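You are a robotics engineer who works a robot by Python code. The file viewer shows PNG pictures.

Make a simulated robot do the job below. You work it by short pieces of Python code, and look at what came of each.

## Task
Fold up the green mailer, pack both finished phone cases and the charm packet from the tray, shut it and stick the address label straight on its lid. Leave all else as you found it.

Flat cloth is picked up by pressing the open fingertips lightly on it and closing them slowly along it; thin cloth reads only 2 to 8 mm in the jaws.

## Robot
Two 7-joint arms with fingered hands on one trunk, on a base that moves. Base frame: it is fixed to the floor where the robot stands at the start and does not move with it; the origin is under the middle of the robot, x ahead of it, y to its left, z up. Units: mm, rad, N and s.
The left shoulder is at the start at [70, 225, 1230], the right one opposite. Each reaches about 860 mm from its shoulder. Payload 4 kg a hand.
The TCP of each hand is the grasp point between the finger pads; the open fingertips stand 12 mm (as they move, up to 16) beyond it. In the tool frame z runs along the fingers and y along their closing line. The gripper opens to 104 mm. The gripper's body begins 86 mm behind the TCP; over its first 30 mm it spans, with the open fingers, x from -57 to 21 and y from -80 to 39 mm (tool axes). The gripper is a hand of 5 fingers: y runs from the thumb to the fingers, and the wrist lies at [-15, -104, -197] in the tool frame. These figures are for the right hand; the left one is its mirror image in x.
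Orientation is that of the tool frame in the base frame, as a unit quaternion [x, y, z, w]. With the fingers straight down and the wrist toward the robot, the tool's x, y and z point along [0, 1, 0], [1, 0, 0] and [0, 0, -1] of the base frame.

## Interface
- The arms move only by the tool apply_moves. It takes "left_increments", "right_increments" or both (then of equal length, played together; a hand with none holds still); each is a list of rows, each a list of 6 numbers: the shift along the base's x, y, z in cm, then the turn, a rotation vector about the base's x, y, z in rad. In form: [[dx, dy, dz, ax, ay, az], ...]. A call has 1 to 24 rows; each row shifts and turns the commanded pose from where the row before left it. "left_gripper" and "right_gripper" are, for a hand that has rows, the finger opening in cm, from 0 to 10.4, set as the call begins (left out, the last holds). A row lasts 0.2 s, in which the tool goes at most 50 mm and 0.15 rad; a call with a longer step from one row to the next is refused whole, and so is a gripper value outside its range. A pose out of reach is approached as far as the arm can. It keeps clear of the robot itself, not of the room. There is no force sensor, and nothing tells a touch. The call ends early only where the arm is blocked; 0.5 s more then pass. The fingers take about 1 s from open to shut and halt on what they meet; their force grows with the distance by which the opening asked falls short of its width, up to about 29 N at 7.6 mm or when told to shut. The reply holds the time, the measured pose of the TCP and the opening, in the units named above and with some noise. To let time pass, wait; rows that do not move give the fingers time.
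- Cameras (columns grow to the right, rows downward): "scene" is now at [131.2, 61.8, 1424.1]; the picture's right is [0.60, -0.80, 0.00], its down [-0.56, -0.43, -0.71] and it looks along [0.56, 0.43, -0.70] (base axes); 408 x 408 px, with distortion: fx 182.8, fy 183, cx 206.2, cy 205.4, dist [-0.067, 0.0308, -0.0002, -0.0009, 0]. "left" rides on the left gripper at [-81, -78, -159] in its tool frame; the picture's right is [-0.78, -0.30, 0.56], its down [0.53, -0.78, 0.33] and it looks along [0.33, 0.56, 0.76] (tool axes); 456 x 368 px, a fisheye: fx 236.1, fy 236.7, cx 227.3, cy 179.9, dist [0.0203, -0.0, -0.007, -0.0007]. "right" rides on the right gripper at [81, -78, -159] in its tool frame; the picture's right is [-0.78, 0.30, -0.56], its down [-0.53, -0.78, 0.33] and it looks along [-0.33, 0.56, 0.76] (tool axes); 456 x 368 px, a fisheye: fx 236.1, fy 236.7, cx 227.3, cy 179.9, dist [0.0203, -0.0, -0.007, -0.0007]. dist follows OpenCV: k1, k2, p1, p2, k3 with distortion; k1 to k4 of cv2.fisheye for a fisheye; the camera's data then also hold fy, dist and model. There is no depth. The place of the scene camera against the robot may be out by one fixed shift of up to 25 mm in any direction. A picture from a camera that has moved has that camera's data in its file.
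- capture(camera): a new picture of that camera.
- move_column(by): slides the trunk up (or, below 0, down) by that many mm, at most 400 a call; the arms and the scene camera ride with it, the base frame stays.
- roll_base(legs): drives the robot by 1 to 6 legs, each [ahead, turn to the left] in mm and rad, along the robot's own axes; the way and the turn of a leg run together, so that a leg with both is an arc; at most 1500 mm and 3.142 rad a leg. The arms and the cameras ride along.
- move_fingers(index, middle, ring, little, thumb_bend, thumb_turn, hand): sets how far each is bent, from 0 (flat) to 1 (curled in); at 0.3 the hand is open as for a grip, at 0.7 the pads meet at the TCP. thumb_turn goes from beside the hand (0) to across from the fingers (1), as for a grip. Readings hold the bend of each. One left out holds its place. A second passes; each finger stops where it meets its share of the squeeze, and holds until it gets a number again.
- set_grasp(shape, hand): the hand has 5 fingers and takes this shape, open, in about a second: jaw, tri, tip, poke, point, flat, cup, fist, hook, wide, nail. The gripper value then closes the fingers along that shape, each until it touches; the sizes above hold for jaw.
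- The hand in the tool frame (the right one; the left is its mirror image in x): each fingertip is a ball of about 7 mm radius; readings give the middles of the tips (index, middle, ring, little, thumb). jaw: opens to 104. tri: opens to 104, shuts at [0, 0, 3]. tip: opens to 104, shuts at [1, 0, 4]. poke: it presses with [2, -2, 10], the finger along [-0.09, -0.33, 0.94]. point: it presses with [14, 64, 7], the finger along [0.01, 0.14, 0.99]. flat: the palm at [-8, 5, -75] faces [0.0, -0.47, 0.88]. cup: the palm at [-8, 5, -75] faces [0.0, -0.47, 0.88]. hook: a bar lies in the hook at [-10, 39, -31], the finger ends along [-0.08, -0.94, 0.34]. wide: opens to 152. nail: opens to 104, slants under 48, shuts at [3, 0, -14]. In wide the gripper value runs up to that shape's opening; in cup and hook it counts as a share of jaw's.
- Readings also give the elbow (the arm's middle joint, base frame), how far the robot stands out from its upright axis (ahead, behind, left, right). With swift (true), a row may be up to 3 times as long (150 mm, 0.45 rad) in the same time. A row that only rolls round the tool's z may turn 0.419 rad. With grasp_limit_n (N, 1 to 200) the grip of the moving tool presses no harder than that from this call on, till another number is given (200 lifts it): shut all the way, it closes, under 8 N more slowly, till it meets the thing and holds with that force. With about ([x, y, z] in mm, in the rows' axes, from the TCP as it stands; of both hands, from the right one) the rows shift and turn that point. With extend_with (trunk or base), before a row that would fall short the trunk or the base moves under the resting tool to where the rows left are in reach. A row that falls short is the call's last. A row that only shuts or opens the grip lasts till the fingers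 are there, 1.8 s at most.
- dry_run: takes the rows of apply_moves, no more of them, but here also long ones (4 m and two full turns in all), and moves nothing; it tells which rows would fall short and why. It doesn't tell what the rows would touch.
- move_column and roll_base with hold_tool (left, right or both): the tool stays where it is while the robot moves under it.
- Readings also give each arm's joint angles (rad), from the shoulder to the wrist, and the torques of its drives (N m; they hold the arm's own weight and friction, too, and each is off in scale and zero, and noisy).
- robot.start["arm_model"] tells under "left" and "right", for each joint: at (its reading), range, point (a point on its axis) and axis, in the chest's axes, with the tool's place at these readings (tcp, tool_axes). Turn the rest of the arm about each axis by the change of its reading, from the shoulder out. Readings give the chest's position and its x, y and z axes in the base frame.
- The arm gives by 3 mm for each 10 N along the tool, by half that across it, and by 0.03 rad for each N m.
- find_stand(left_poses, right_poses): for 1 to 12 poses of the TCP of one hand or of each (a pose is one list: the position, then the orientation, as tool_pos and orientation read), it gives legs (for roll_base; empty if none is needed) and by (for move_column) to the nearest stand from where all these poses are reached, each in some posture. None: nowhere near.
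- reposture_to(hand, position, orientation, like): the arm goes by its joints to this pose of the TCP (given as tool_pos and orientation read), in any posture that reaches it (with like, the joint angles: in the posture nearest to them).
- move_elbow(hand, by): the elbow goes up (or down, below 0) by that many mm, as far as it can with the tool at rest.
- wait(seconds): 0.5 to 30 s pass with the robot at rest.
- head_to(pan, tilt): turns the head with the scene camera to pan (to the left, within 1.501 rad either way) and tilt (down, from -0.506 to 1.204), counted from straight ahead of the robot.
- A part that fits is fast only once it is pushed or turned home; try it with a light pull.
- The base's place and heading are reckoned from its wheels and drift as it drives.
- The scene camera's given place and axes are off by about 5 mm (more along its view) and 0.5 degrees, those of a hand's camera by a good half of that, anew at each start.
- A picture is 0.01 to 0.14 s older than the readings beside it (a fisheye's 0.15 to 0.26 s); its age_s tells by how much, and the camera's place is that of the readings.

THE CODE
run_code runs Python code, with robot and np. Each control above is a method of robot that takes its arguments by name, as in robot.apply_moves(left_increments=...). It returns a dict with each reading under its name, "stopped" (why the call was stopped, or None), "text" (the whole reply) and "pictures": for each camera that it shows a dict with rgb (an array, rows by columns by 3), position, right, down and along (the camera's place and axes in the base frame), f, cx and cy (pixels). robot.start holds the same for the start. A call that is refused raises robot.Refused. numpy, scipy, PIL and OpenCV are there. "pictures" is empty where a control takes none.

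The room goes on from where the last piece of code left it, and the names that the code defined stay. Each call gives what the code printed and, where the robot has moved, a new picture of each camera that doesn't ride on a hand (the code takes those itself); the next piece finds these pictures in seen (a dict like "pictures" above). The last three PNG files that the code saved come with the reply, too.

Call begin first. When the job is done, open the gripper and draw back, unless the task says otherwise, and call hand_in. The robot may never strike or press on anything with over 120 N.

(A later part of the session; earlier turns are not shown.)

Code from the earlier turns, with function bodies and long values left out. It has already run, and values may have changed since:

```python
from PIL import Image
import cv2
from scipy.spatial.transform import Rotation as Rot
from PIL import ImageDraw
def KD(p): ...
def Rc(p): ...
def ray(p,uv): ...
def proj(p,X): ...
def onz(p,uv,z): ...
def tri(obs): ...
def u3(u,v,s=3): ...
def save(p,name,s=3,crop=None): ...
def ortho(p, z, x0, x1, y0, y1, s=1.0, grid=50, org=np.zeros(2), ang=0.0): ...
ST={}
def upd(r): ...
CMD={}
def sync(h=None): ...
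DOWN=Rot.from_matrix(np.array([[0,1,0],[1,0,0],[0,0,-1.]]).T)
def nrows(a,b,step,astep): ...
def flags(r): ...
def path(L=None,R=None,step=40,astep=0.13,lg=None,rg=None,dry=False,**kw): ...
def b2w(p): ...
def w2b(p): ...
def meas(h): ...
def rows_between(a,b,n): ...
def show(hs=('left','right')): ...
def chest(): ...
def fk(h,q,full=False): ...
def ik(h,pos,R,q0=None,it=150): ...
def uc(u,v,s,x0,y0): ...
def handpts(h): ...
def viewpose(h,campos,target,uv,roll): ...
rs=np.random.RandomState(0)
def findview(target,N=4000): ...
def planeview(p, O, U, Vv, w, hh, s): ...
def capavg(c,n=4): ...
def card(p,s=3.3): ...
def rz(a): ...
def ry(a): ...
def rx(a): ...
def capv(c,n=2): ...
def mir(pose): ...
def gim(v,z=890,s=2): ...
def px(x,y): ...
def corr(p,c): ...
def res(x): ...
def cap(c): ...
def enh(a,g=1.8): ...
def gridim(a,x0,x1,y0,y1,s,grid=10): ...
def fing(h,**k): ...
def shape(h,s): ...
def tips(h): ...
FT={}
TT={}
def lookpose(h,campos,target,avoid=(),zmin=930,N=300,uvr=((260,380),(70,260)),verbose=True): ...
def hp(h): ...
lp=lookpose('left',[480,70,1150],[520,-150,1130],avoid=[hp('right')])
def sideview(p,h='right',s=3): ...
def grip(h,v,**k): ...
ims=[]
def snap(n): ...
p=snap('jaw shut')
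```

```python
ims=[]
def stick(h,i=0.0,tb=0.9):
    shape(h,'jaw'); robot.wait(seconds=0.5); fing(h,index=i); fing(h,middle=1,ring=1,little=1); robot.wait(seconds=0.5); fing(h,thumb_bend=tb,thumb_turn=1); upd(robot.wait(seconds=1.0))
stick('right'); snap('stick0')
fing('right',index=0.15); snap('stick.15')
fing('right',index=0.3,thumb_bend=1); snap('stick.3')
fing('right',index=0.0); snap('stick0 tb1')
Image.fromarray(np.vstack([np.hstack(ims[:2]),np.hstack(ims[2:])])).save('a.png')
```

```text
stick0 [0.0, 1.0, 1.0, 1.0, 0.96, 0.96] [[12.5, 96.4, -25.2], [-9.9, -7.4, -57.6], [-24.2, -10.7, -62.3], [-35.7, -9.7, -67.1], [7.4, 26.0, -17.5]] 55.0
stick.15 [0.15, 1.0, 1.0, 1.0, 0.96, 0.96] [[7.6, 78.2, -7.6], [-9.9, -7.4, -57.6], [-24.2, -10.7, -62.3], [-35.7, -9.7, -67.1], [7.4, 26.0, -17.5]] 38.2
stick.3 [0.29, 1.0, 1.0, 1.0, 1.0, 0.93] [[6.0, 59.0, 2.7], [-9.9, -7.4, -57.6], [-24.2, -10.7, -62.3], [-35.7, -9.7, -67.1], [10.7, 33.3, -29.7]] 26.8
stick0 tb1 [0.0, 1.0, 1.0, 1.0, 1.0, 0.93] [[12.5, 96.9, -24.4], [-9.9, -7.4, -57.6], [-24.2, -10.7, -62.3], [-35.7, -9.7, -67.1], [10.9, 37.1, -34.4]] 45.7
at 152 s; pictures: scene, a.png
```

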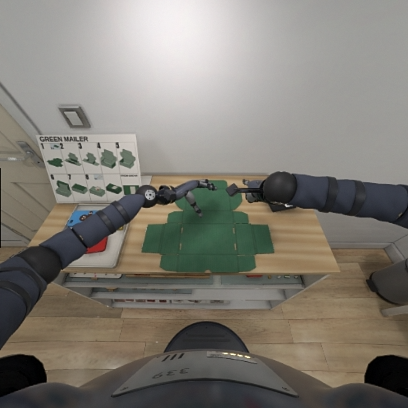

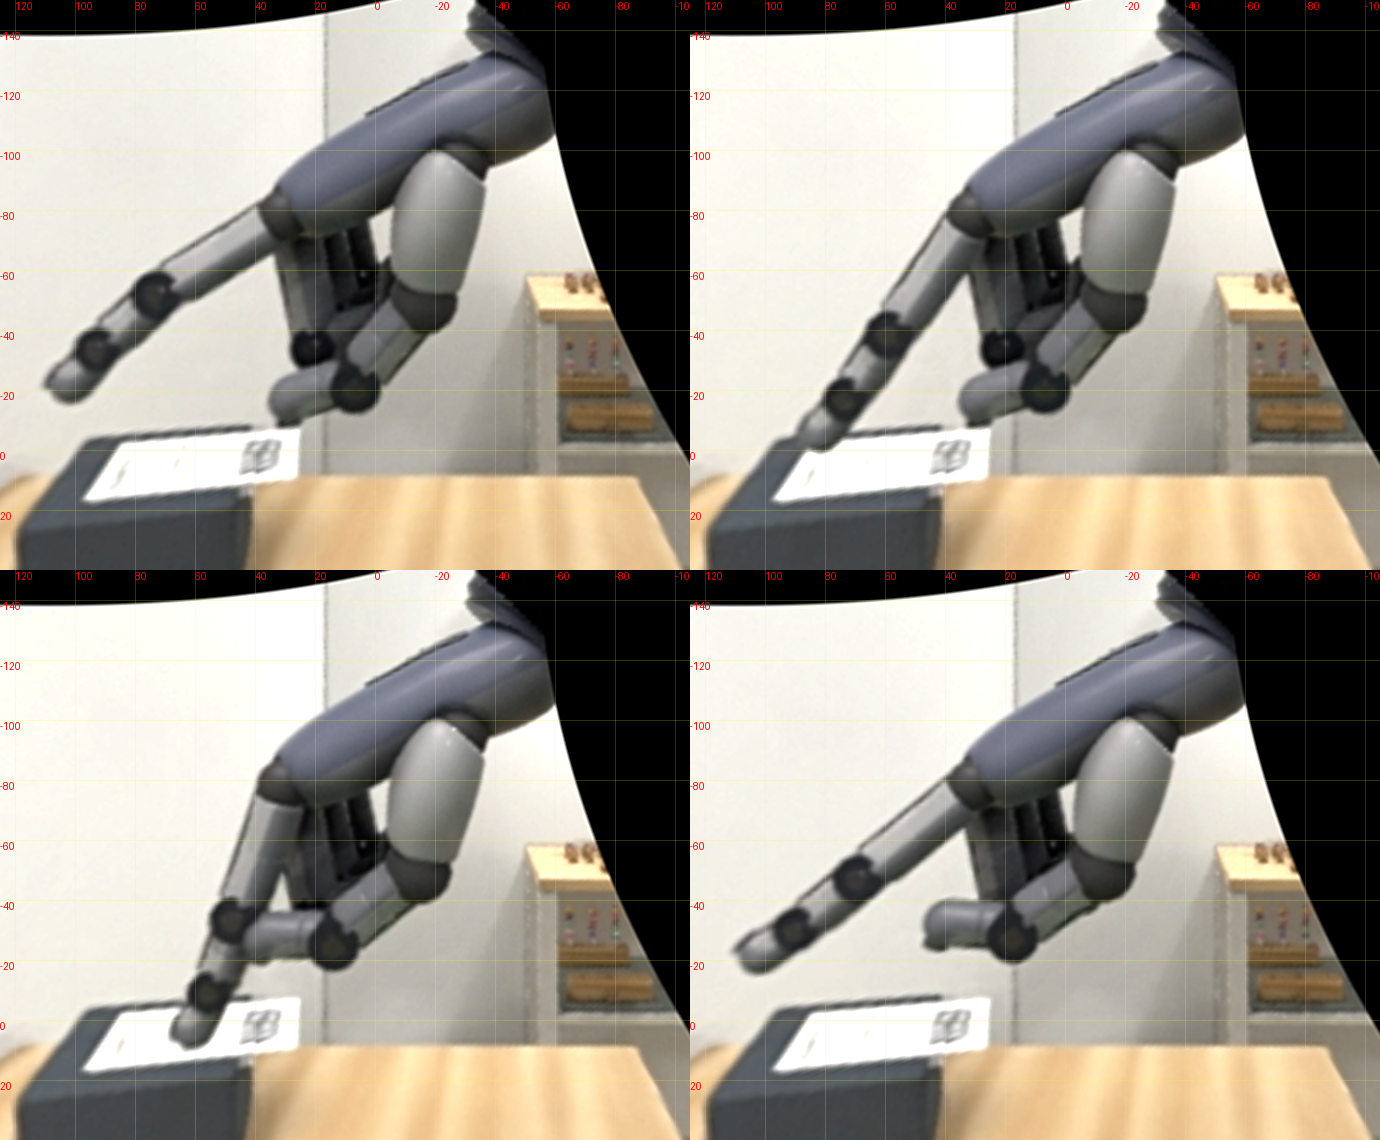

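```python
ZT=881.0
PAN={}
def addp(n,par,hp_,hd,poly): PAN[n]=dict(par=par,p=np.array([*hp_,0.]),a=np.array([*hd,0.]),poly=np.c_[np.array(poly,float),np.zeros(len(poly))])
addp('base',None,(0,0),(1,0),[(-69,-111.5),(69,-111.5),(69,111.5),(-69,111.5)])
addp('F','base',(-69,0),(0,1),[(-69,-109.5),(-136.5,-109.5),(-136.5,109.5),(-69,109.5)])
addp('B','base',(69,0),(0,-1),[(69,-109.5),(137,-109.5),(137,109.5),(69,109.5)])
addp('lid','B',(137,0),(0,-1),[(137,-101.3),(271,-101.3),(271,101.3),(137,101.3)])
addp('T','lid',(271,0),(0,-1),[(271,-96.5),(312,-96.5),(326,-91),(332.5,-78),(332.5,78),(326,91),(312,96.5),(271,96.5)])
for S,s in(('L',1),('R',-1)):
    m=lambda pl:[(x,y*s) for x,y in pl]
    addp('F'+S,'F',(0,109.5*s),(s,0),m([(-71.5,109.5),(-71.5,169),(-76,173.3),(-118.5,173.3),(-131.5,149),(-134,109.5)]))
    addp('B'+S,'B',(0,109.5*s),(s,0),m([(71.5,109.5),(71.5,169),(76,173.3),(119,173.3),(132,149),(134.5,109.5)]))
    addp('O'+S,'base',(0,111.5*s),(s,0),m([(-70.3,111.5),(70.3,111.5),(70.3,180.5),(-70.3,180.5)]))
    addp('G'+S,'O'+S,(0,180.5*s),(s,0),m([(-66.3,180.5),(66.3,180.5),(66,187.5),(-66,187.5)]))
    addp('I'+S,'G'+S,(0,187.5*s),(s,0),m([(-66,187.5),(66,187.5),(63.3,252.5),(-63.3,252.5)]))
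    addp('D'+S,'lid',(0,101.3*s),(s,0),m([(139,101.3),(145,119),(162,138),(195.5,159.8),(243.5,159.8),(263.5,101.3)]))
BOX=dict(x=490.5,y=-7.2,yaw=0.0); ANG={k:0.0 for k in PAN}
def ptf(n,ang=None,box=None):
    ang=ang or ANG; box=box or BOX
    if PAN[n]['par'] is None: return rz(box['yaw']).as_matrix(),np.array([box['x'],box['y'],ZT+1.0])
    R,t=ptf(PAN[n]['par'],ang,box); Ri=Rot.from_rotvec(PAN[n]['a']*np.radians(ang[n])).as_matrix(); p=PAN[n]['p']
    return R@Ri,R@(p-Ri@p)+t
def pp(n,loc,box=None,**kw):
    R,t=ptf(n,{**ANG,**kw},box); return np.array(loc,float)@R.T+t
def overlay(p,s=3,crop=None,g=1.3,names=None,extra=(),**kw):
    crop=crop or (0,0,p['rgb'].shape[1],p['rgb'].shape[0])
    im=Image.fromarray(enh(p['rgb'],g)).crop(crop); im=im.resize((int(im.width*s),int(im.height*s)),Image.BICUBIC); d=ImageDraw.Draw(im,'RGBA')
    f=lambda X:(proj(p,X)-crop[:2]+.5)*s-.5
    for n in (PAN if names is None else names):
        P=pp(n,PAN[n]['poly'],**kw)
        for i in range(len(P)):
            uv=f(np.linspace(P[i],P[(i+1)%len(P)],8))
            if np.abs(uv).max()<5000: d.line([tuple(x) for x in uv],fill=(255,60,60,130),width=1)
    for X in extra:
        u,v=f(X)[0]; d.ellipse([u-3,v-3,u+3,v+3],outline=(255,255,0,255))
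    return im
def handmodel(h,tp=None):
    s=1 if h=='right' else -1
    tp=np.array(ST[h+'_fingertips'] if tp is None else tp,float)*[s,1,1]
    out=[]
    def seg(a,b,r0,r1=None,n=5):
        for t in np.linspace(0,1,n): out.append([*(np.array(a)*(1-t)+np.array(b)*t),r0+(t*((r1 or r0)-r0))])
    mcp=[(6,31,-79),(-11,31,-80),(-27,27,-82),(-43,22,-85)]
    for i in range(4):
        a=np.array(mcp[i],float);b=tp[i];L=[88,93,89,74][i];dd=np.linalg.norm(b-a)
        if dd<55: k=a+[0,-5,47*L/90]; k2=k+[0,-26,0]; seg(a,k,9);seg(k,k2,8,n=3);seg(k2,b,7,n=3)
        else:
            u=(b-a)/dd; nrm=np.array([0,u[2],-u[1]]); k=(a+b)/2+nrm*np.sqrt(max(0,(L/2)**2-(dd/2)**2))*0.8
            seg(a,k,9,8);seg(k,b,8,7)
        seg(a,(mcp[i][0]*.6-8,-45,-118),10,16)
    tb=tp[4]; m=np.array([tb[0]*.6+3,-28+0.25*min(0,tb[1])+(8 if tb[1]>20 else 0),-51]); seg((5,-22,-92),m,15,11)
    k=(m+tb)/2+[0,-5,3+(8 if tb[2]<-12 else 0)]; seg(m,k,9,n=3);seg(k,tb,9,7,n=3)
    seg((-15,-55,-135),(-15,-104,-197),32,46)
    seg((81,-78,-159),(85,-85,-170),24,n=2); seg((85,-85,-175),(20,-104,-200),10)
    return np.array(out)*[s,1,1,1]
def hand_w(h,pose,tp=None):
    M=handmodel(h,tp); return np.c_[pose[0]+pose[1].apply(M[:,:3]),M[:,3]]
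def hh_clear(Lp,Rp,tl=None,tr=None):
    A=hand_w('left',Lp,tl);B=hand_w('right',Rp,tr)
    return (np.linalg.norm(A[:,None,:3]-B[None,:,:3],axis=2)-A[:,None,3]-B[None,:,3]).min()
def pan_clear(H,n,**kw):
    R,t=ptf(n,{**ANG,**kw}); Q=(H[:,:3]-t)@R; poly=PAN[n]['poly'][:,:2].astype(np.float32)
    dd=np.array([max(0,-cv2.pointPolygonTest(poly,(float(q[0]),float(q[1])),True)) for q in Q])
    return np.hypot(dd,Q[:,2])-H[:,3]-1
def clear(h,pose,tp=None,lim=12,**kw):
    H=hand_w(h,pose,tp); o={}
    for n in PAN:
        c=pan_clear(H,n,**kw)
        if c.min()<lim: o[n]=(round(float(c.min()),1),int(c.argmin()))
    m=(H[:,0]+H[:,3]>354)
    if m.any():
        tz=np.where(H[:,0]>354,H[:,2]-ZT,np.hypot(354-H[:,0],np.maximum(0,H[:,2]-ZT)))-H[:,3]
        if tz.min()<lim: o['table']=(round(float(tz.min()),1),int(tz.argmin()))
    return o
STICK=np.array(ST['right_fingertips'])
def tipl(h,tp=STICK,i=0): return tp[i]*([1,1,1] if h=='right' else [-1,1,1])
def ori(yaw,pitch=0,roll=0):
    # deg. yaw about z from forward; pitch>0 tips the hand's front (fingers side) down; roll about the heading
    return rz(np.radians(yaw))*ry(np.radians(pitch))*rx(np.radians(roll))*DOWN
def at(h,X,R,tp=STICK,i=0): return (np.array(X,float)-R.apply(tipl(h,tp,i)),R)
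# holding pose for left: jaw open, fingers to the right
HL=(np.array([505,35,960.]),ori(-80,0))
print(ik('left',HL[0],HL[1])[:3], ik('left',HL[0]-[30,0,67],HL[1])[:3])
for yaw in(20,40,60):
    ps=at('right',[336,-50,862],ori(yaw,0)); q,e,ea,pts=ik('right',*ps); print(yaw,q,e,ea,pts[3].round(),pts[5].round(),hh_clear((HL[0]-[30,0,67],HL[1]),ps))
```

```text
(array([ 0.882,  0.537, -1.196,  1.553,  1.338, -0.981, -0.595]), np.float64(0.0009205051334218056), 7.97648204474811e-06) (array([ 0.72 ,  0.52 , -1.174,  1.522,  1.238, -0.901, -0.654]), np.float64(0.0007023414173588821), 5.82038603990112e-06)
20 [-0.027  0.734 -1.235  2.132 -0.385 -1.082  1.131] 2.1811469955916205e-05 6.716499680485769e-08 [  68. -435. 1100.] [ 156. -145. 1035.] 134.30962729575194
40 [ 0.15   0.908 -1.293  2.114 -0.104 -0.772  0.84 ] 1.7334738207478023e-05 5.461261935463517e-08 [ 107. -477. 1143.] [ 200. -200. 1035.] 134.30962729575194
60 [ 0.36   0.98  -1.359  2.018  0.426 -0.53   0.244] 7.556641186948255e-06 2.2310717988259184e-08 [ 143. -491. 1172.] [ 259. -238. 1035.] 134.30962729575194
at 152 s; pictures: none, as the robot has not moved
```

```python
def force(h,t0):
    P,O,pts,axs=fk(h,ST[h+'_joint angles'],True); J=np.vstack([np.cross(axs,P-pts).T/1000,axs.T])
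    dt=np.array(ST[h+'_joint torques'])-t0
    w=np.array([1/.3,1/.3,1/.2,1/.2,1/.08,1/.08,1/.08])
    return -np.linalg.lstsq(J[:3].T*w[:,None],dt*w,rcond=None)[0]
def rel(h,d,R=None,**k):
    return path(**{h[0].upper():[(CMD[h][0]+np.array(d,float),R)]},**k)
path(R=[([470,-260,1050],ori(30))])
path(L=[([520,40,1000],ori(-80)),([505,20,925],ori(-80))])
rel('left',[0,0,-22],step=6)
t0=np.array(ST['left_joint torques'])
for i in range(8):
    rel('left',[0,0,-1.5]); P,R=meas('left'); print(round(CMD['left'][0][2],1),(P-CMD['left'][0]).round(1),tips('left')[:,2].round(1),force('left',t0).round(1))
    if P[2]-CMD['left'][0][2]>2.5: break
print(ST['left_fingertips'])
```

```text
901.5 [2.  0.7 0.4] [898.8 898.1 901.9 920.7 899.8] [-0.7  1.7  1.6]
900.0 [ 0.4 -0.5  2.2] [899.1 898.4 902.2 921.  900.1] [-0.5  0.8  1.1]
898.5 [1.4 1.7 1.5] [896.9 896.2 900.  918.8 897.9] [-0.5  1.4  1.4]
897.0 [ 2.3 -0.8  0.4] [894.3 893.6 897.4 916.2 895.3] [-0.4  1.5  1.3]
895.5 [1.9 0.2 0.9] [893.3 892.6 896.4 915.2 894.3] [-0.2  0.9  0.7]
894.0 [ 2.4 -0.5  0.6] [891.5 890.8 894.6 913.4 892.5] [-0.4  1.3  1.5]
892.5 [ 2.4 -0.4  1.6] [891.2 890.6 894.4 913.2 891.7] [-0.2  0.7  2.5]
891.0 [1.  1.5 2. ] [890.3 889.6 893.5 912.3 890.5] [-0.7  1.7  5.8]
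[[-6.0, 57.6, 3.1], [10.4, 58.6, 3.8], [27.5, 59.5, 0.0], [43.4, 57.1, -18.8], [-0.3, -58.6, 2.1]]
at 162 s; pictures: scene
```

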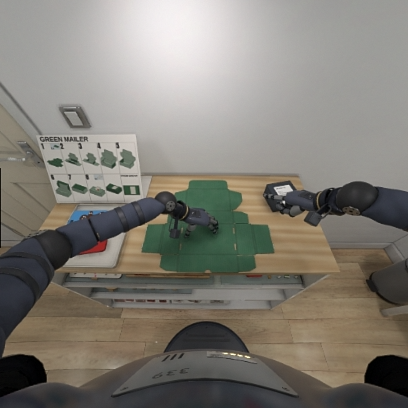

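```python
rel('left',[0,0,-0.5]); print(force('left',t0))
rel('left',[-30,0,0],step=5); print(force('left',t0)); show(['left'])
S=capavg('scene',3); 
overlay(S,6,(120,160,300,290),box=dict(x=460.5,y=-7.2,yaw=0)).save('a.png')
p=capavg('right',2); overlay(p,3,box=dict(x=460.5,y=-7.2,yaw=0)).save('b.png')
```

```text
[-0.387  1.486  6.255]
[2.065 0.034 5.819]
left pos [476.3  20.3 893.1] err [1.3 0.3 2.6] rerr [-0.01  -0.006  0.009] open 103.9 q [0.822, 0.522, -1.337, 1.517, 1.283, -0.792, -0.579] elb [ 289.  370. 1160.]
at 164 s; pictures: scene, a.png, b.png
```

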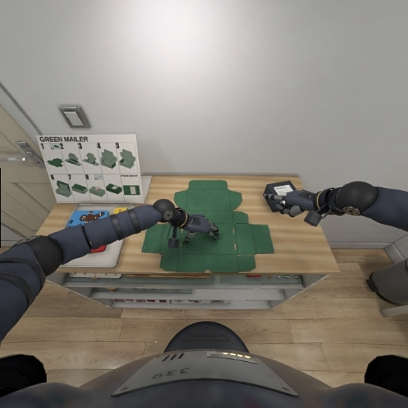

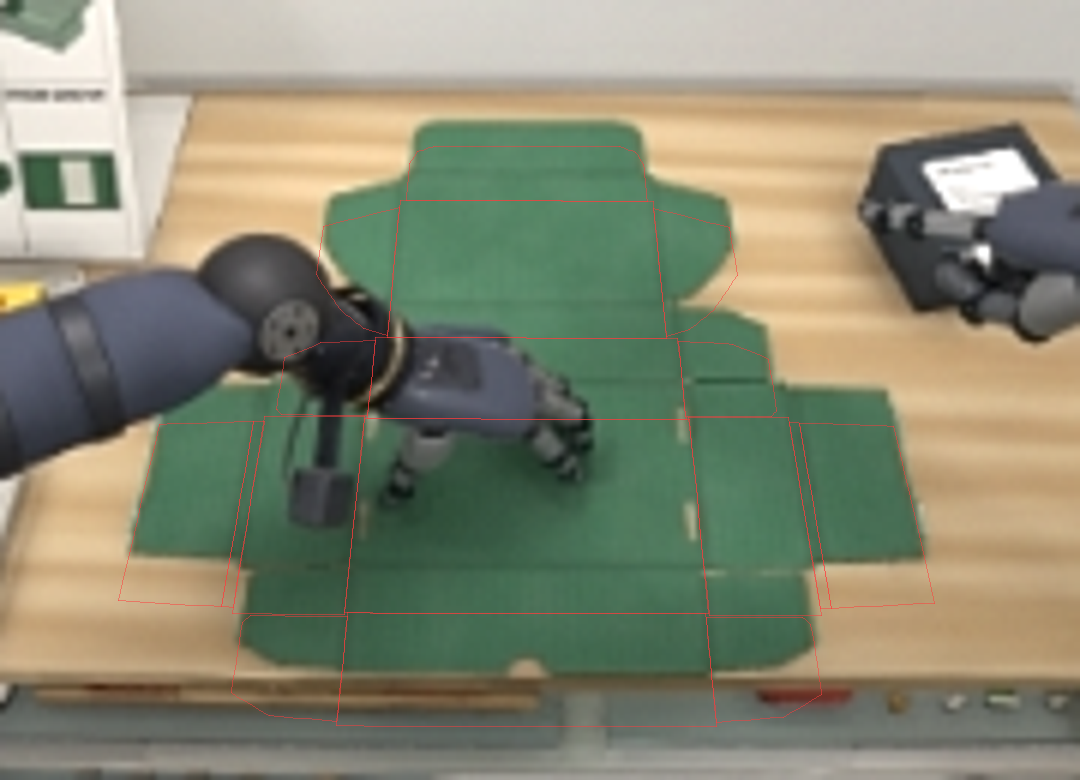

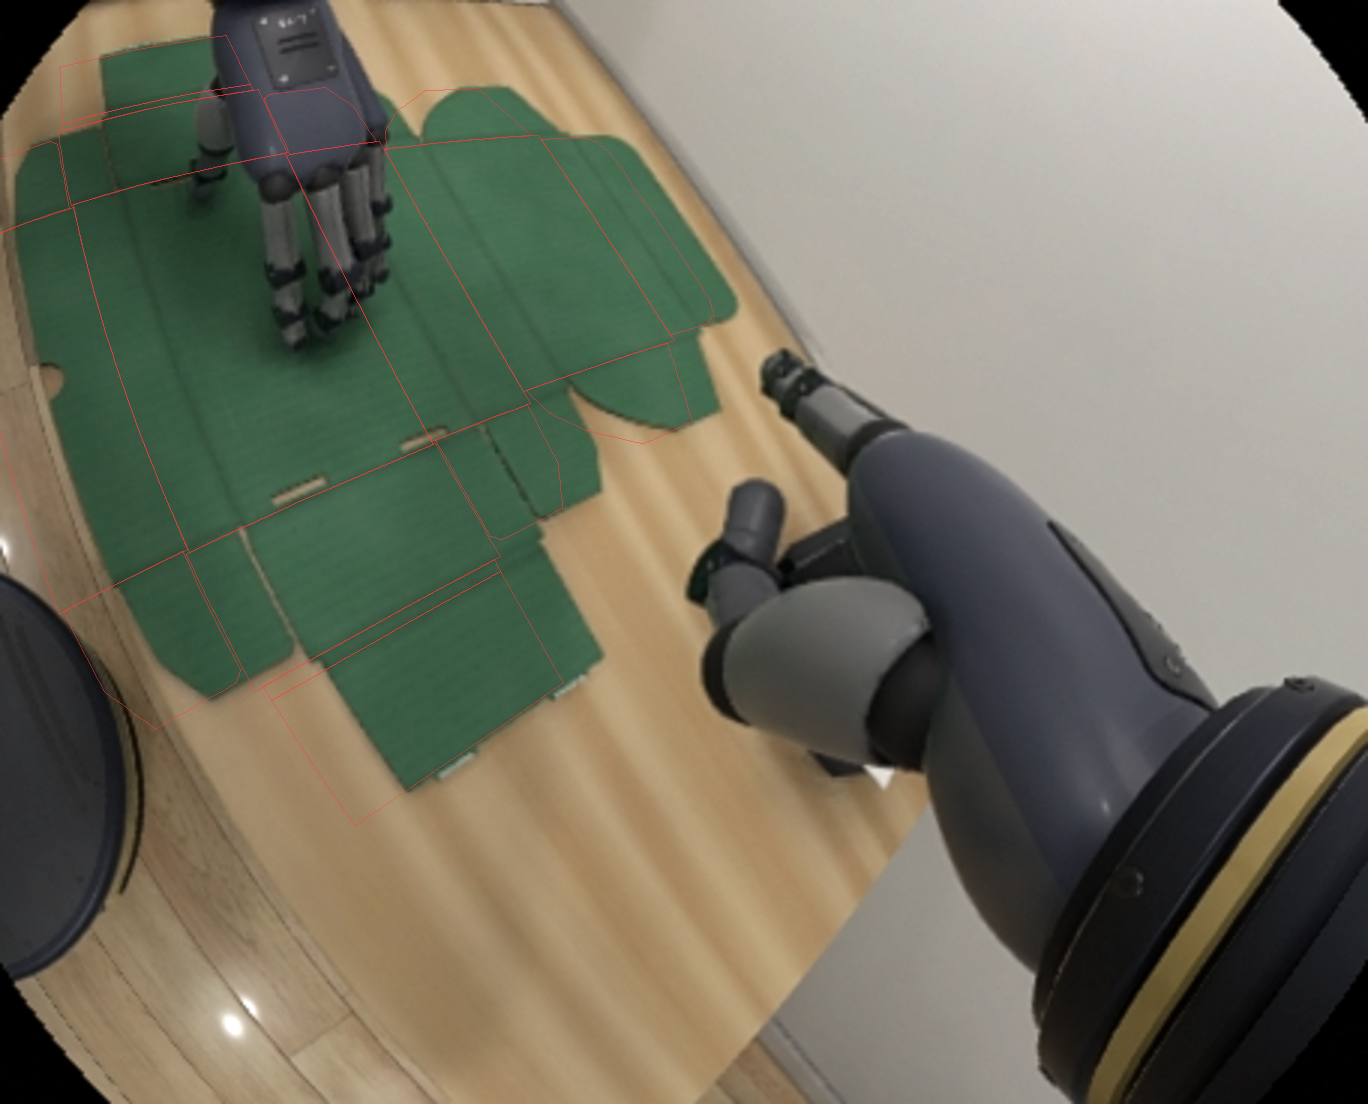

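```python
rel('left',[0,0,25])
shape('left','wide'); upd(robot.wait(seconds=1.5)); print(ST['left_fingertips'],ST['left_bend'])
def lowest(h,R=None):
    R=R or CMD[h][1]; return R.apply(np.array(ST[h+'_fingertips']))[:,2]
def press(h,F=5,dz=1.0,maxn=14,verbose=True):
    t0=np.mean([upd(robot.apply_moves(**{h+'_increments':[[0]*6]}))[h+'_joint torques'] for _ in range(2)],0)
    for i in range(maxn):
        if not rel(h,[0,0,-dz]): break
        f=force(h,t0)
        if verbose: print(round(CMD[h][0][2],1),tips(h)[:,2].round(1),f.round(1))
        if f[2]>F: break
    return t0
print(lowest('left'))
```

```text
[[-6.3, 82.9, -13.9], [11.1, 83.3, -13.9], [27.6, 83.9, -17.3], [45.2, 76.0, -35.5], [-0.2, -84.5, -14.4]] [0.14, 0.16, 0.13, 0.01, 0.0, 1.0]
[13.9 13.9 17.3 35.5 14.4]
at 167 s; pictures: scene
```

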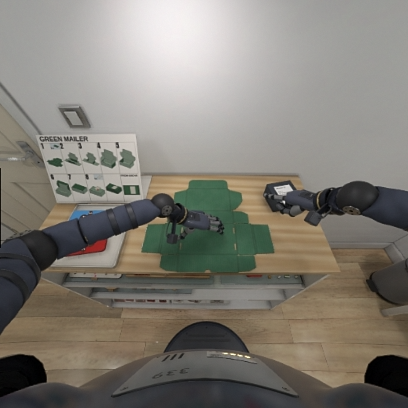

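```python
path(L=[([530,-5,915],ori(-85)),([530,-5,880],ori(-85))],step=20)
t0=press('left',4)
rel('left',[-30,0,0],step=5); print(force('left',t0)); show(['left'])
S=capavg('scene',2); 
overlay(S,6,(120,160,300,290),box=dict(x=460.5,y=-7.2,yaw=0)).save('a.png')
```

```text
879.0 [892.4 892.5 895.9 914.2 893.2] [-0.1  0.6  0.8]
878.0 [892.4 892.5 895.9 914.2 893.2] [-0.   0.4  0.8]
877.0 [890.5 890.6 894.  912.3 891.3] [-0.1 -0.1  0.2]
876.0 [890.9 891.  894.4 912.7 891.7] [0.2 0.1 0.2]
875.0 [890.  889.2 893.5 911.7 889.4] [0.3 0.4 2.6]
874.0 [890.1 889.1 893.7 912.2 889.1] [0.5 1.6 5.2]
[ 2.114 -0.629  4.504]
left pos [501.6  -3.  875.3] err [1.6 2.  1.3] rerr [-0.004 -0.008  0.003] open 150.9 q [0.853, 0.384, -1.344, 1.288, 1.415, -0.815, -0.813] elb [ 307.  326. 1158.]
at 175 s; pictures: scene, a.png
```

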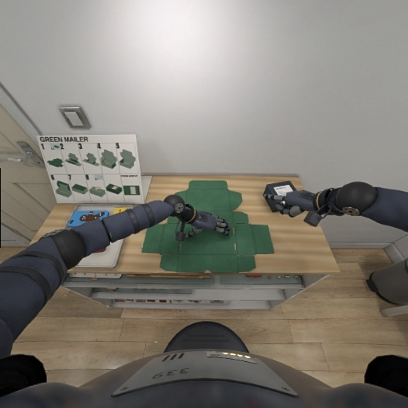

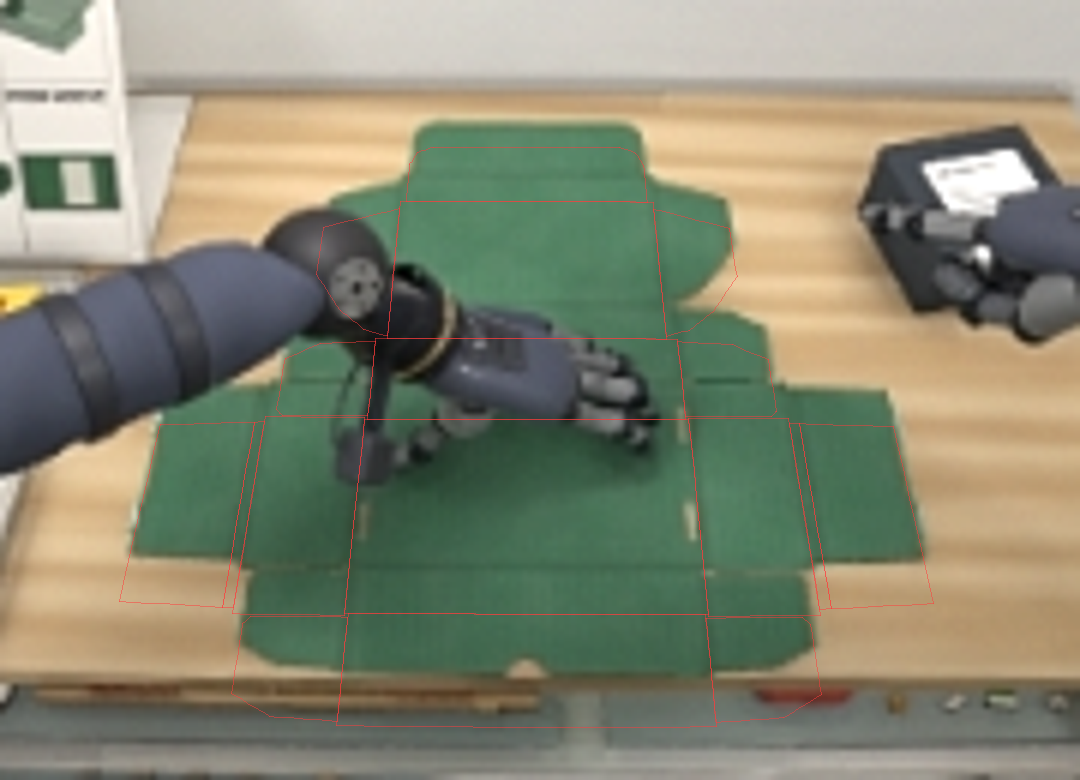

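```python
path(R=[([490,-290,1000],ori(80))])
shape('right','jaw'); robot.wait(seconds=0.7); shape('right','nail'); grip('right',4.6); upd(robot.wait(seconds=1.5)); print(ST['right_bend'],ST['right_fingertips'])
p=capavg('right',2); save(p,'a.png',2)
fing('right',index=0); upd(robot.wait(seconds=1.5)); print(ST['right_bend'],ST['right_fingertips'])
p=capavg('right',2); save(p,'b.png',2)
show(['right'])
```

```text
[0.61, 0.93, 0.95, 0.96, 0.4, 1.0] [[1.2, 30.1, -14.1], [-9.1, -3.7, -47.2], [-24.7, -6.5, -54.5], [-35.8, -9.2, -61.7], [0.9, -30.1, -14.5]]
[0.02, 0.93, 0.95, 0.96, 0.4, 1.0] [[11.4, 93.7, -23.7], [-9.1, -3.7, -47.2], [-24.7, -6.5, -54.5], [-35.8, -9.2, -61.7], [0.4, -29.3, -13.6]]
right pos [ 489.1 -289.4 1000.6] err [-0.9  0.6  0.6] rerr [ 0.002 -0.     0.002] open 110.0 q [1.283, 1.129, -1.674, 1.6, 2.082, -0.881, -1.232] elb [ 220. -519. 1311.]
at 186 s; pictures: scene, a.png, b.png
```

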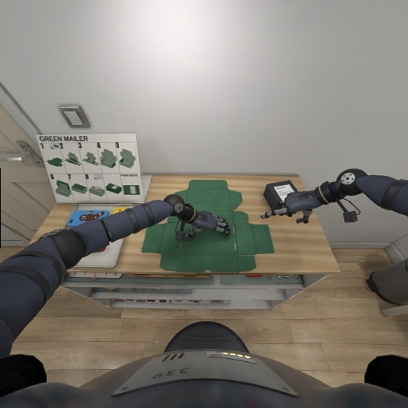

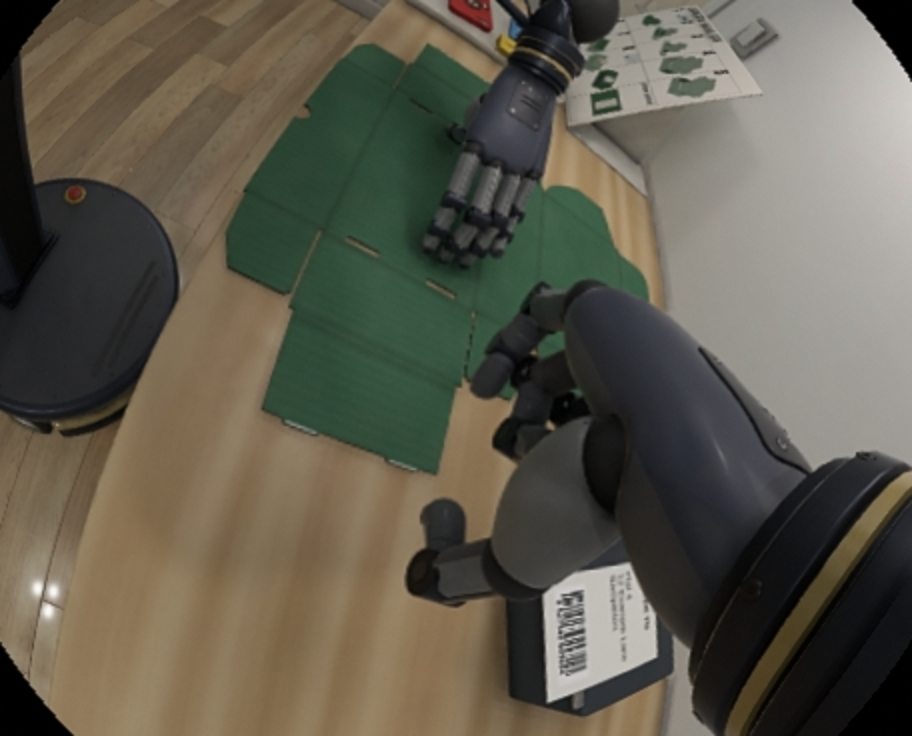

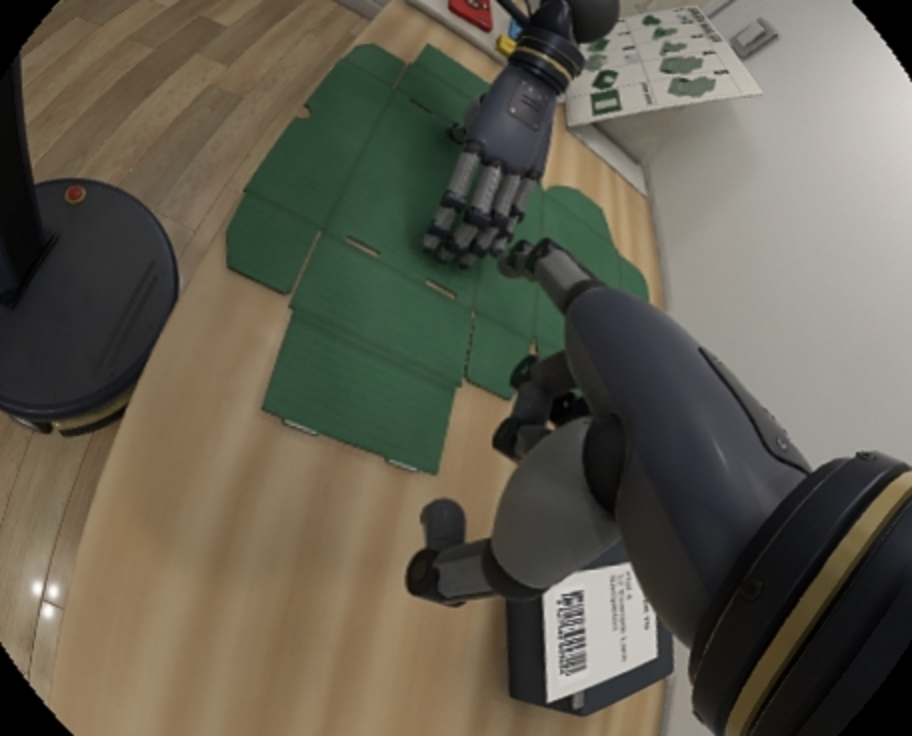

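```python
NAIL=np.array(ST['right_fingertips'])
Rr=ori(80,0)
path(R=[at('right',[487,-280,920],Rr,NAIL,4)]); path(R=[at('right',[487,-280,893],Rr,NAIL,4)],step=10)
tr=press('right',2.0,0.8)
tl=np.array(ST['left_joint torques'])
for i in range(7):
    rel('right',[0,3,0]); print(tips('right')[4].round(1),ST['right_fingertips'][4],force('right',tr).round(1),force('left',tl).round(1))
    if force('right',tr)[1]<-4: break
p=capavg('right',2); save(p,'a.png',6,(130,170,300,330))
p=capavg('left',2); save(p,'b.png',3)
```

```text
878.6 [906.3 925.7 933.  940.2 892. ] [-0.8 -1.   2. ]
877.8 [904.9 925.7 933.  940.2 892. ] [-0.4 -1.4  1.3]
877.0 [901.8 924.  931.3 938.5 890.3] [-0.8 -1.   1.5]
876.2 [900.4 922.6 929.9 937.1 888.9] [-0.2 -1.5  1. ]
875.4 [900.4 922.6 929.9 937.1 888.9] [-0.2 -0.7  1.1]
874.6 [901.  923.2 930.5 937.7 889.5] [-0.8 -1.   1.5]
873.8 [899.4 921.6 928.9 936.1 887.9] [-0.3 -1.   1. ]
873.0 [898.3 920.5 927.8 935.  888.4] [-0.5 -0.5  1.9]
872.2 [899.6 921.8 929.1 936.4 889.7] [ 0.3 -0.8  2.1]
[ 484.1 -277.7  888.1] [1.4, -30.2, -15.2] [-0.7 -1.4  2.9] [-0.4 -0.8 -0.1]
[ 484.1 -273.4  888.6] [1.4, -30.2, -15.2] [-0.6 -1.1  1.5] [-0.9 -0.5 -0.1]
[ 485.2 -272.7  889.2] [1.4, -30.2, -15.2] [-0.6 -1.9  3.6] [-0.1 -0.2 -0.3]
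[ 485.1 -268.3  889.4] [1.4, -30.2, -15.2] [-0.3 -1.4  2.3] [-0.4 -0.3 -0.2]
[ 485.  -267.7  888.5] [0.7, -30.4, -14.9] [-0.8 -3.1  4. ] [-0.2 -0.3 -0.2]
[ 485.1 -266.3  887.1] [1.0, -30.4, -13.7] [-0.4 -5.   4.2] [-0.3  0.7  0.2]
at 197 s; pictures: scene, a.png, b.png
```

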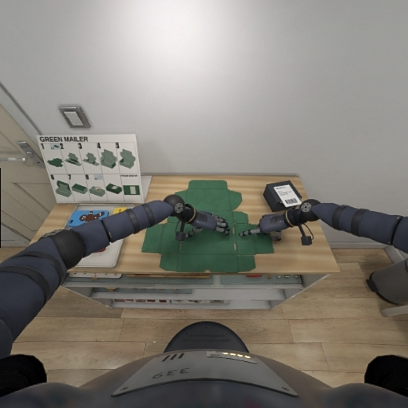

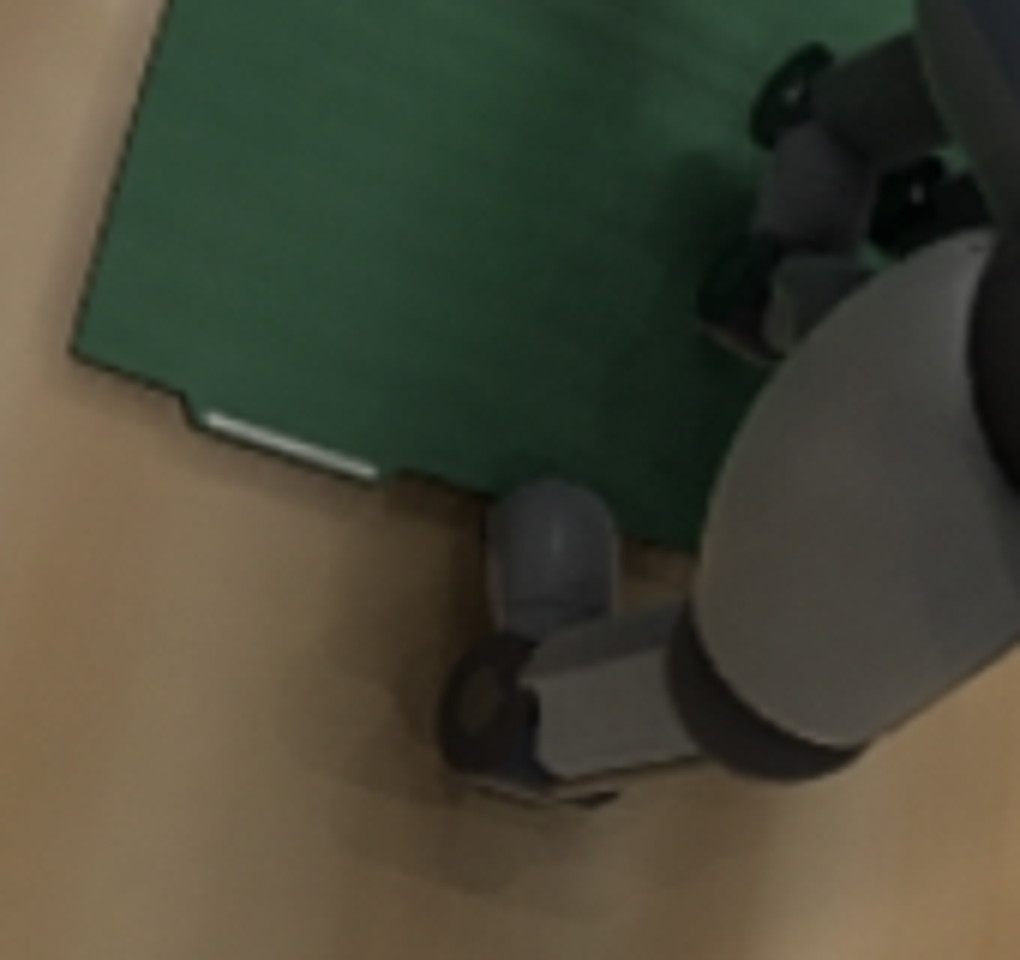

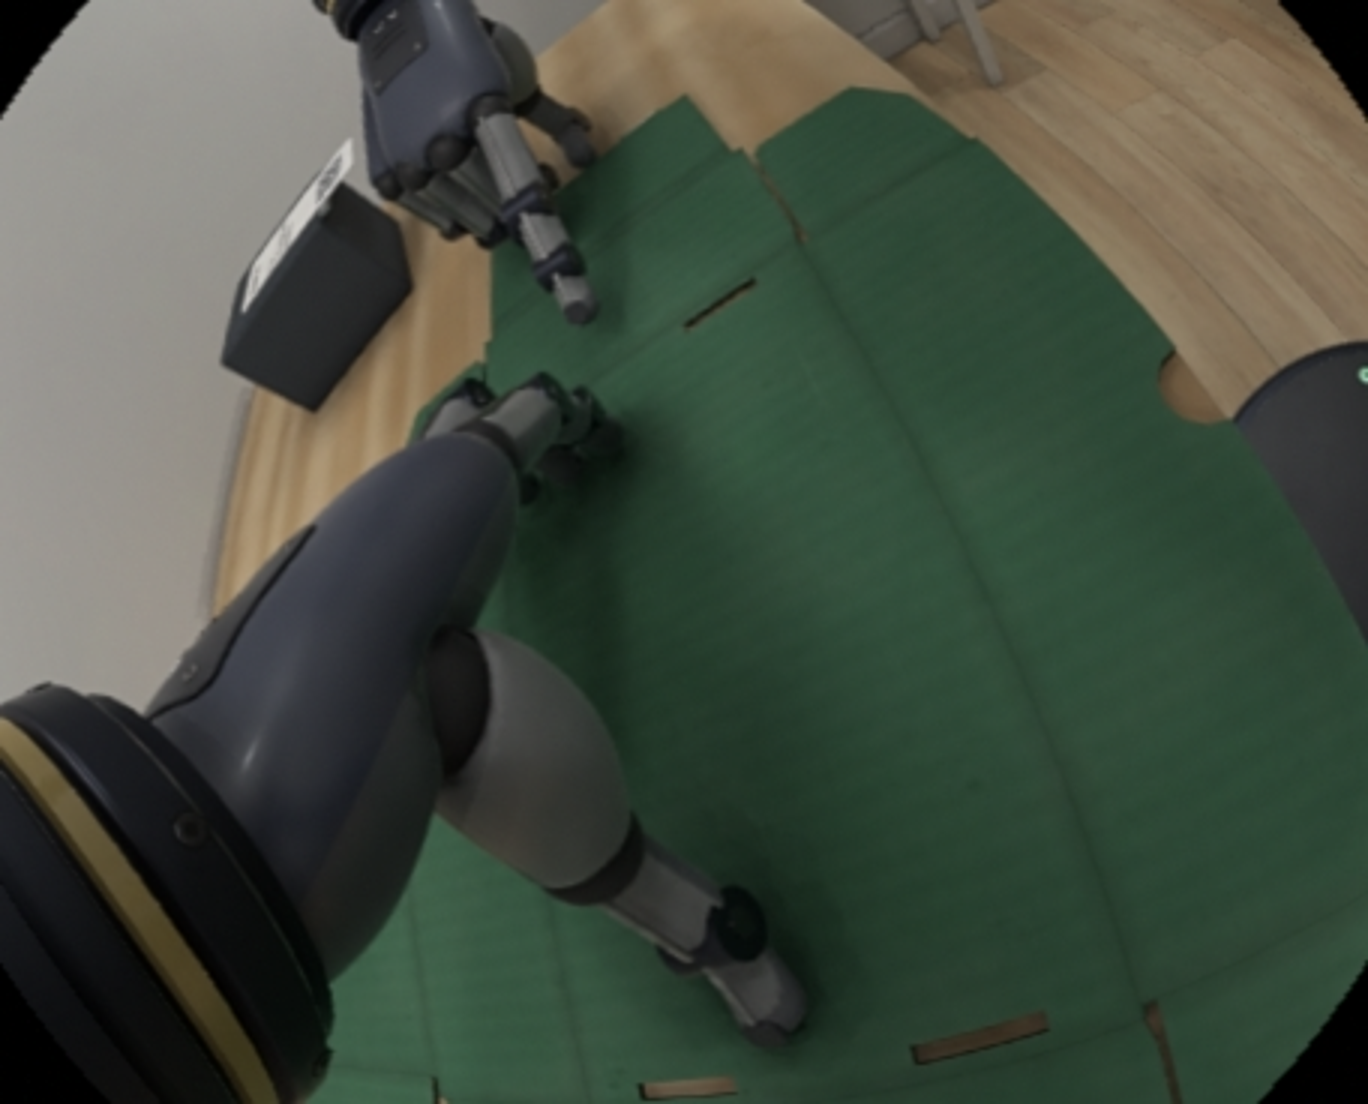

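```python
c0=CMD['right'][0].copy()
for dz in(3,6,10,15,20):
    dy=68-np.sqrt(68**2-dz**2)
    path(R=[(c0+[0,dy,dz],None)]); print(dz,tips('right')[4].round(1),force('right',tr).round(1),force('left',tl).round(1))
p=capavg('right',2); save(p,'a.png',3)
p=capavg('left',2); save(p,'b.png',6,(120,0,320,150))
```

```text
3 [ 485.8 -266.4  890.2] [-0.8 -4.7  1.2] [-0.2  0.6  0.4]
6 [ 485.1 -266.8  893.3] [-0.6 -4.2 -0. ] [-0.4  1.   0.5]
10 [ 484.5 -266.4  896.1] [-0.5 -3.1 -0.6] [-0.9  1.5  0.8]
15 [ 484.1 -265.9  901.6] [-0.8 -4.2  1.6] [-0.9  0.9 -0.9]
20 [ 484.8 -263.9  906.8] [-1.1 -4.6  1. ] [-1.   1.3  0.1]
at 200 s; pictures: scene, a.png, b.png
```

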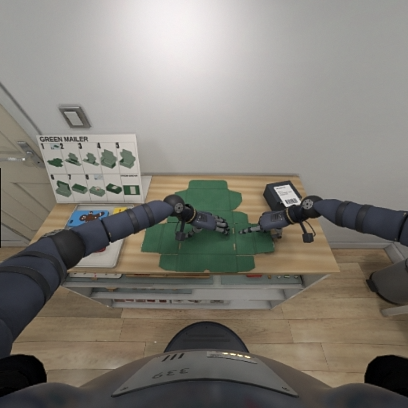

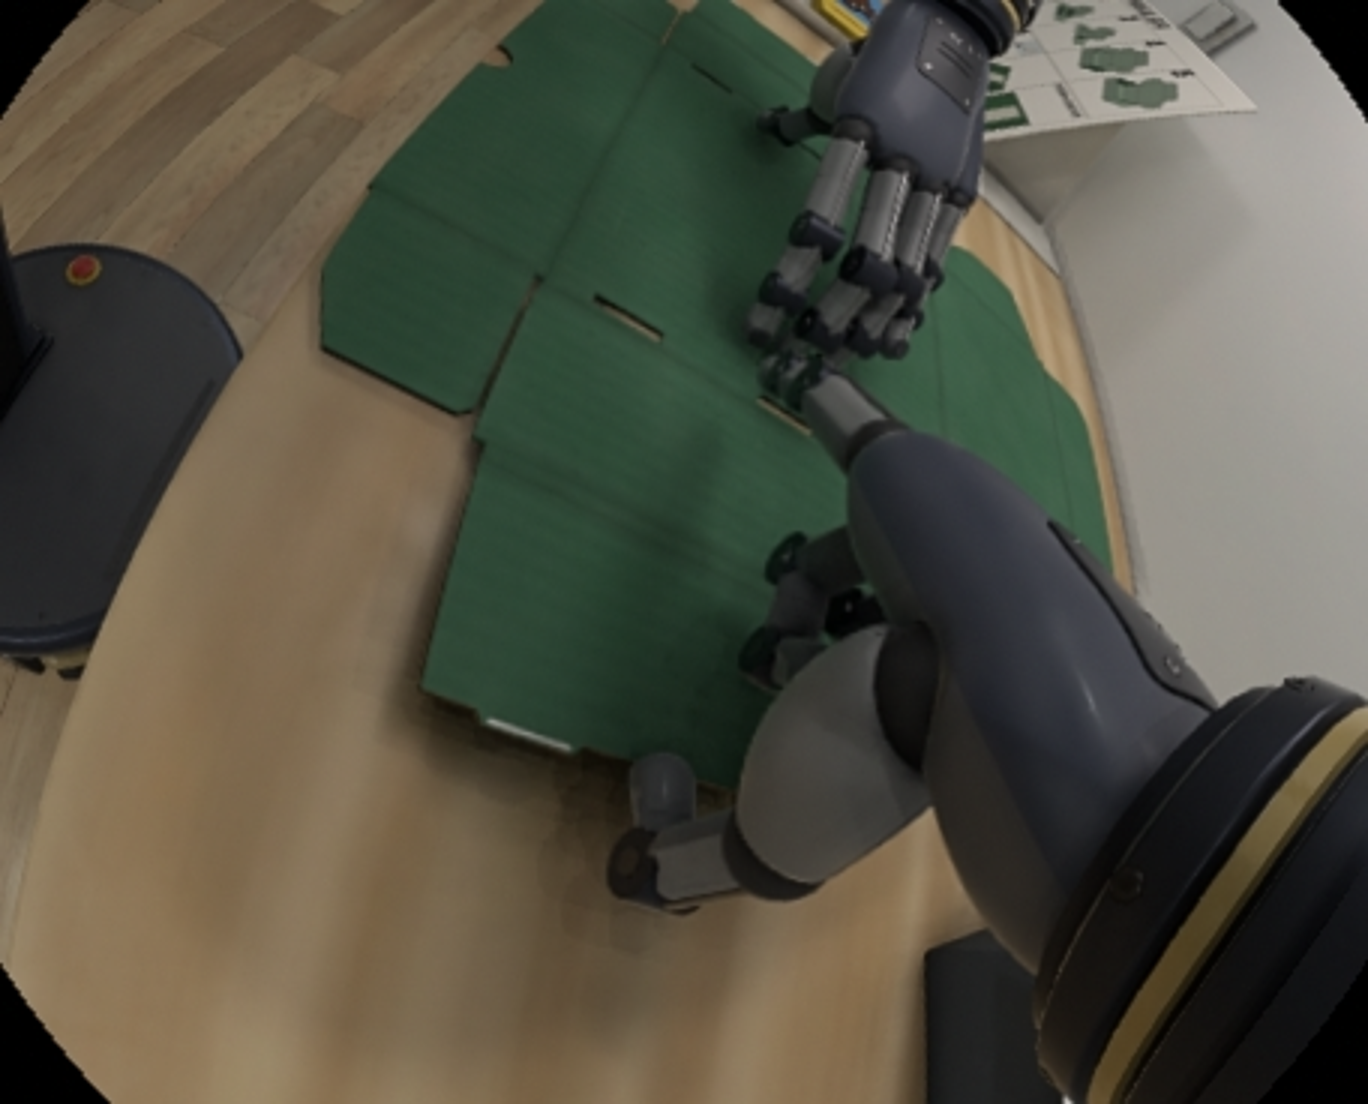

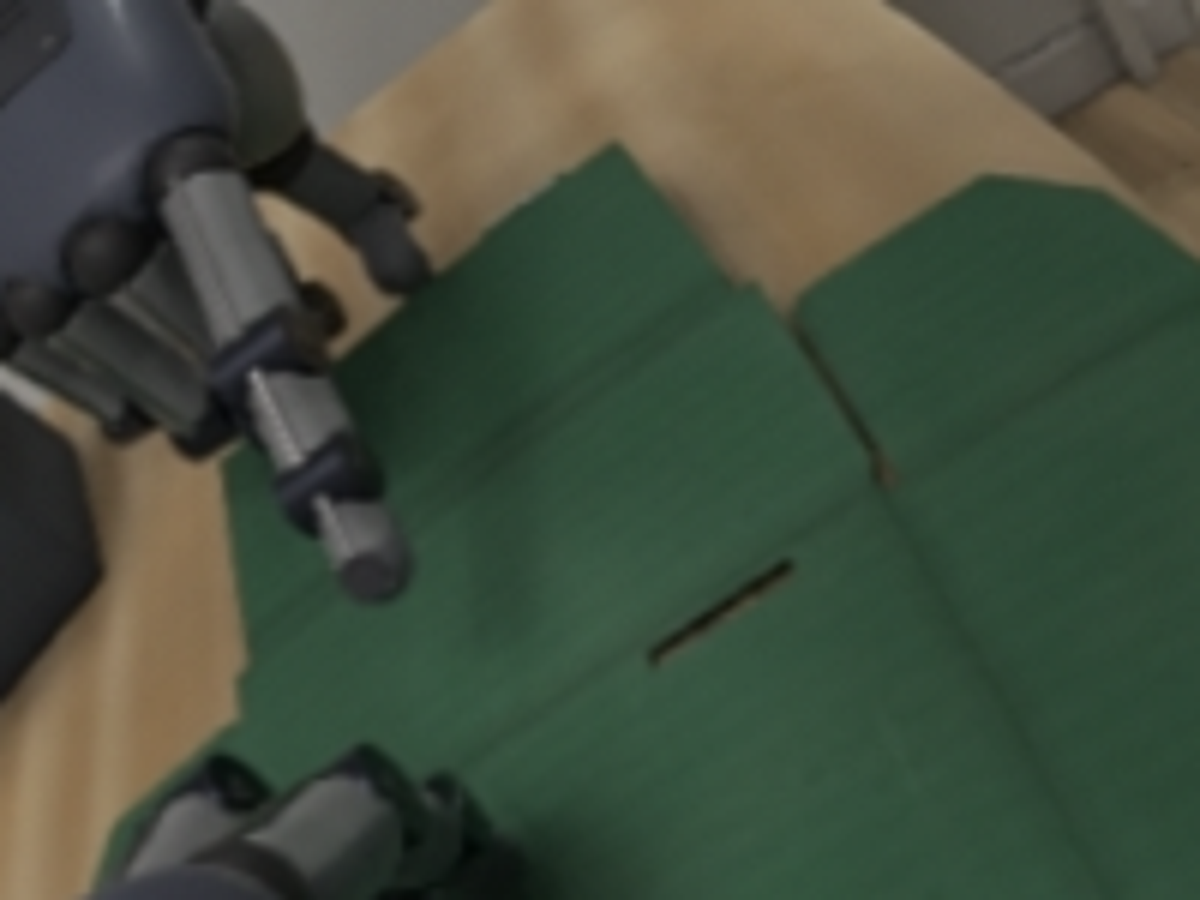

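```python
rel('left',[0,0,-2]); print(force('left',t0))
for dz,dy in((30,5),(40,9),(50,14),(60,20),(70,27)):
    path(R=[(c0+[0,dy,dz],None)]); print(dz,tips('right')[4].round(1),force('right',tr).round(1),force('left',t0).round(1))
pr=capavg('right',2); overlay(pr,3,OR=20,GR=7,IR=7).save('a.png')
pl=capavg('left',2); overlay(pl,3,OR=20,GR=7,IR=7).save('b.png')
```

```text
[0.001 1.741 8.393]
30 [ 484.5 -261.3  916.8] [-0.6 -4.8  0.6] [-0.3  1.5  8.5]
40 [ 484.7 -258.   927.4] [-1.1 -5.   1.2] [-0.4  1.6  8.6]
50 [ 484.5 -252.9  939. ] [-2.1 -5.8  2.8] [-0.1  1.4  8. ]
60 [ 486.3 -243.9  948. ] [-0.8 -1.8  0.5] [-0.4  1.3  8.5]
70 [ 486.2 -236.3  956.8] [-1.4 -1.9  1.3] [-0.6  0.4  7.6]
at 205 s; pictures: scene, a.png, b.png
```

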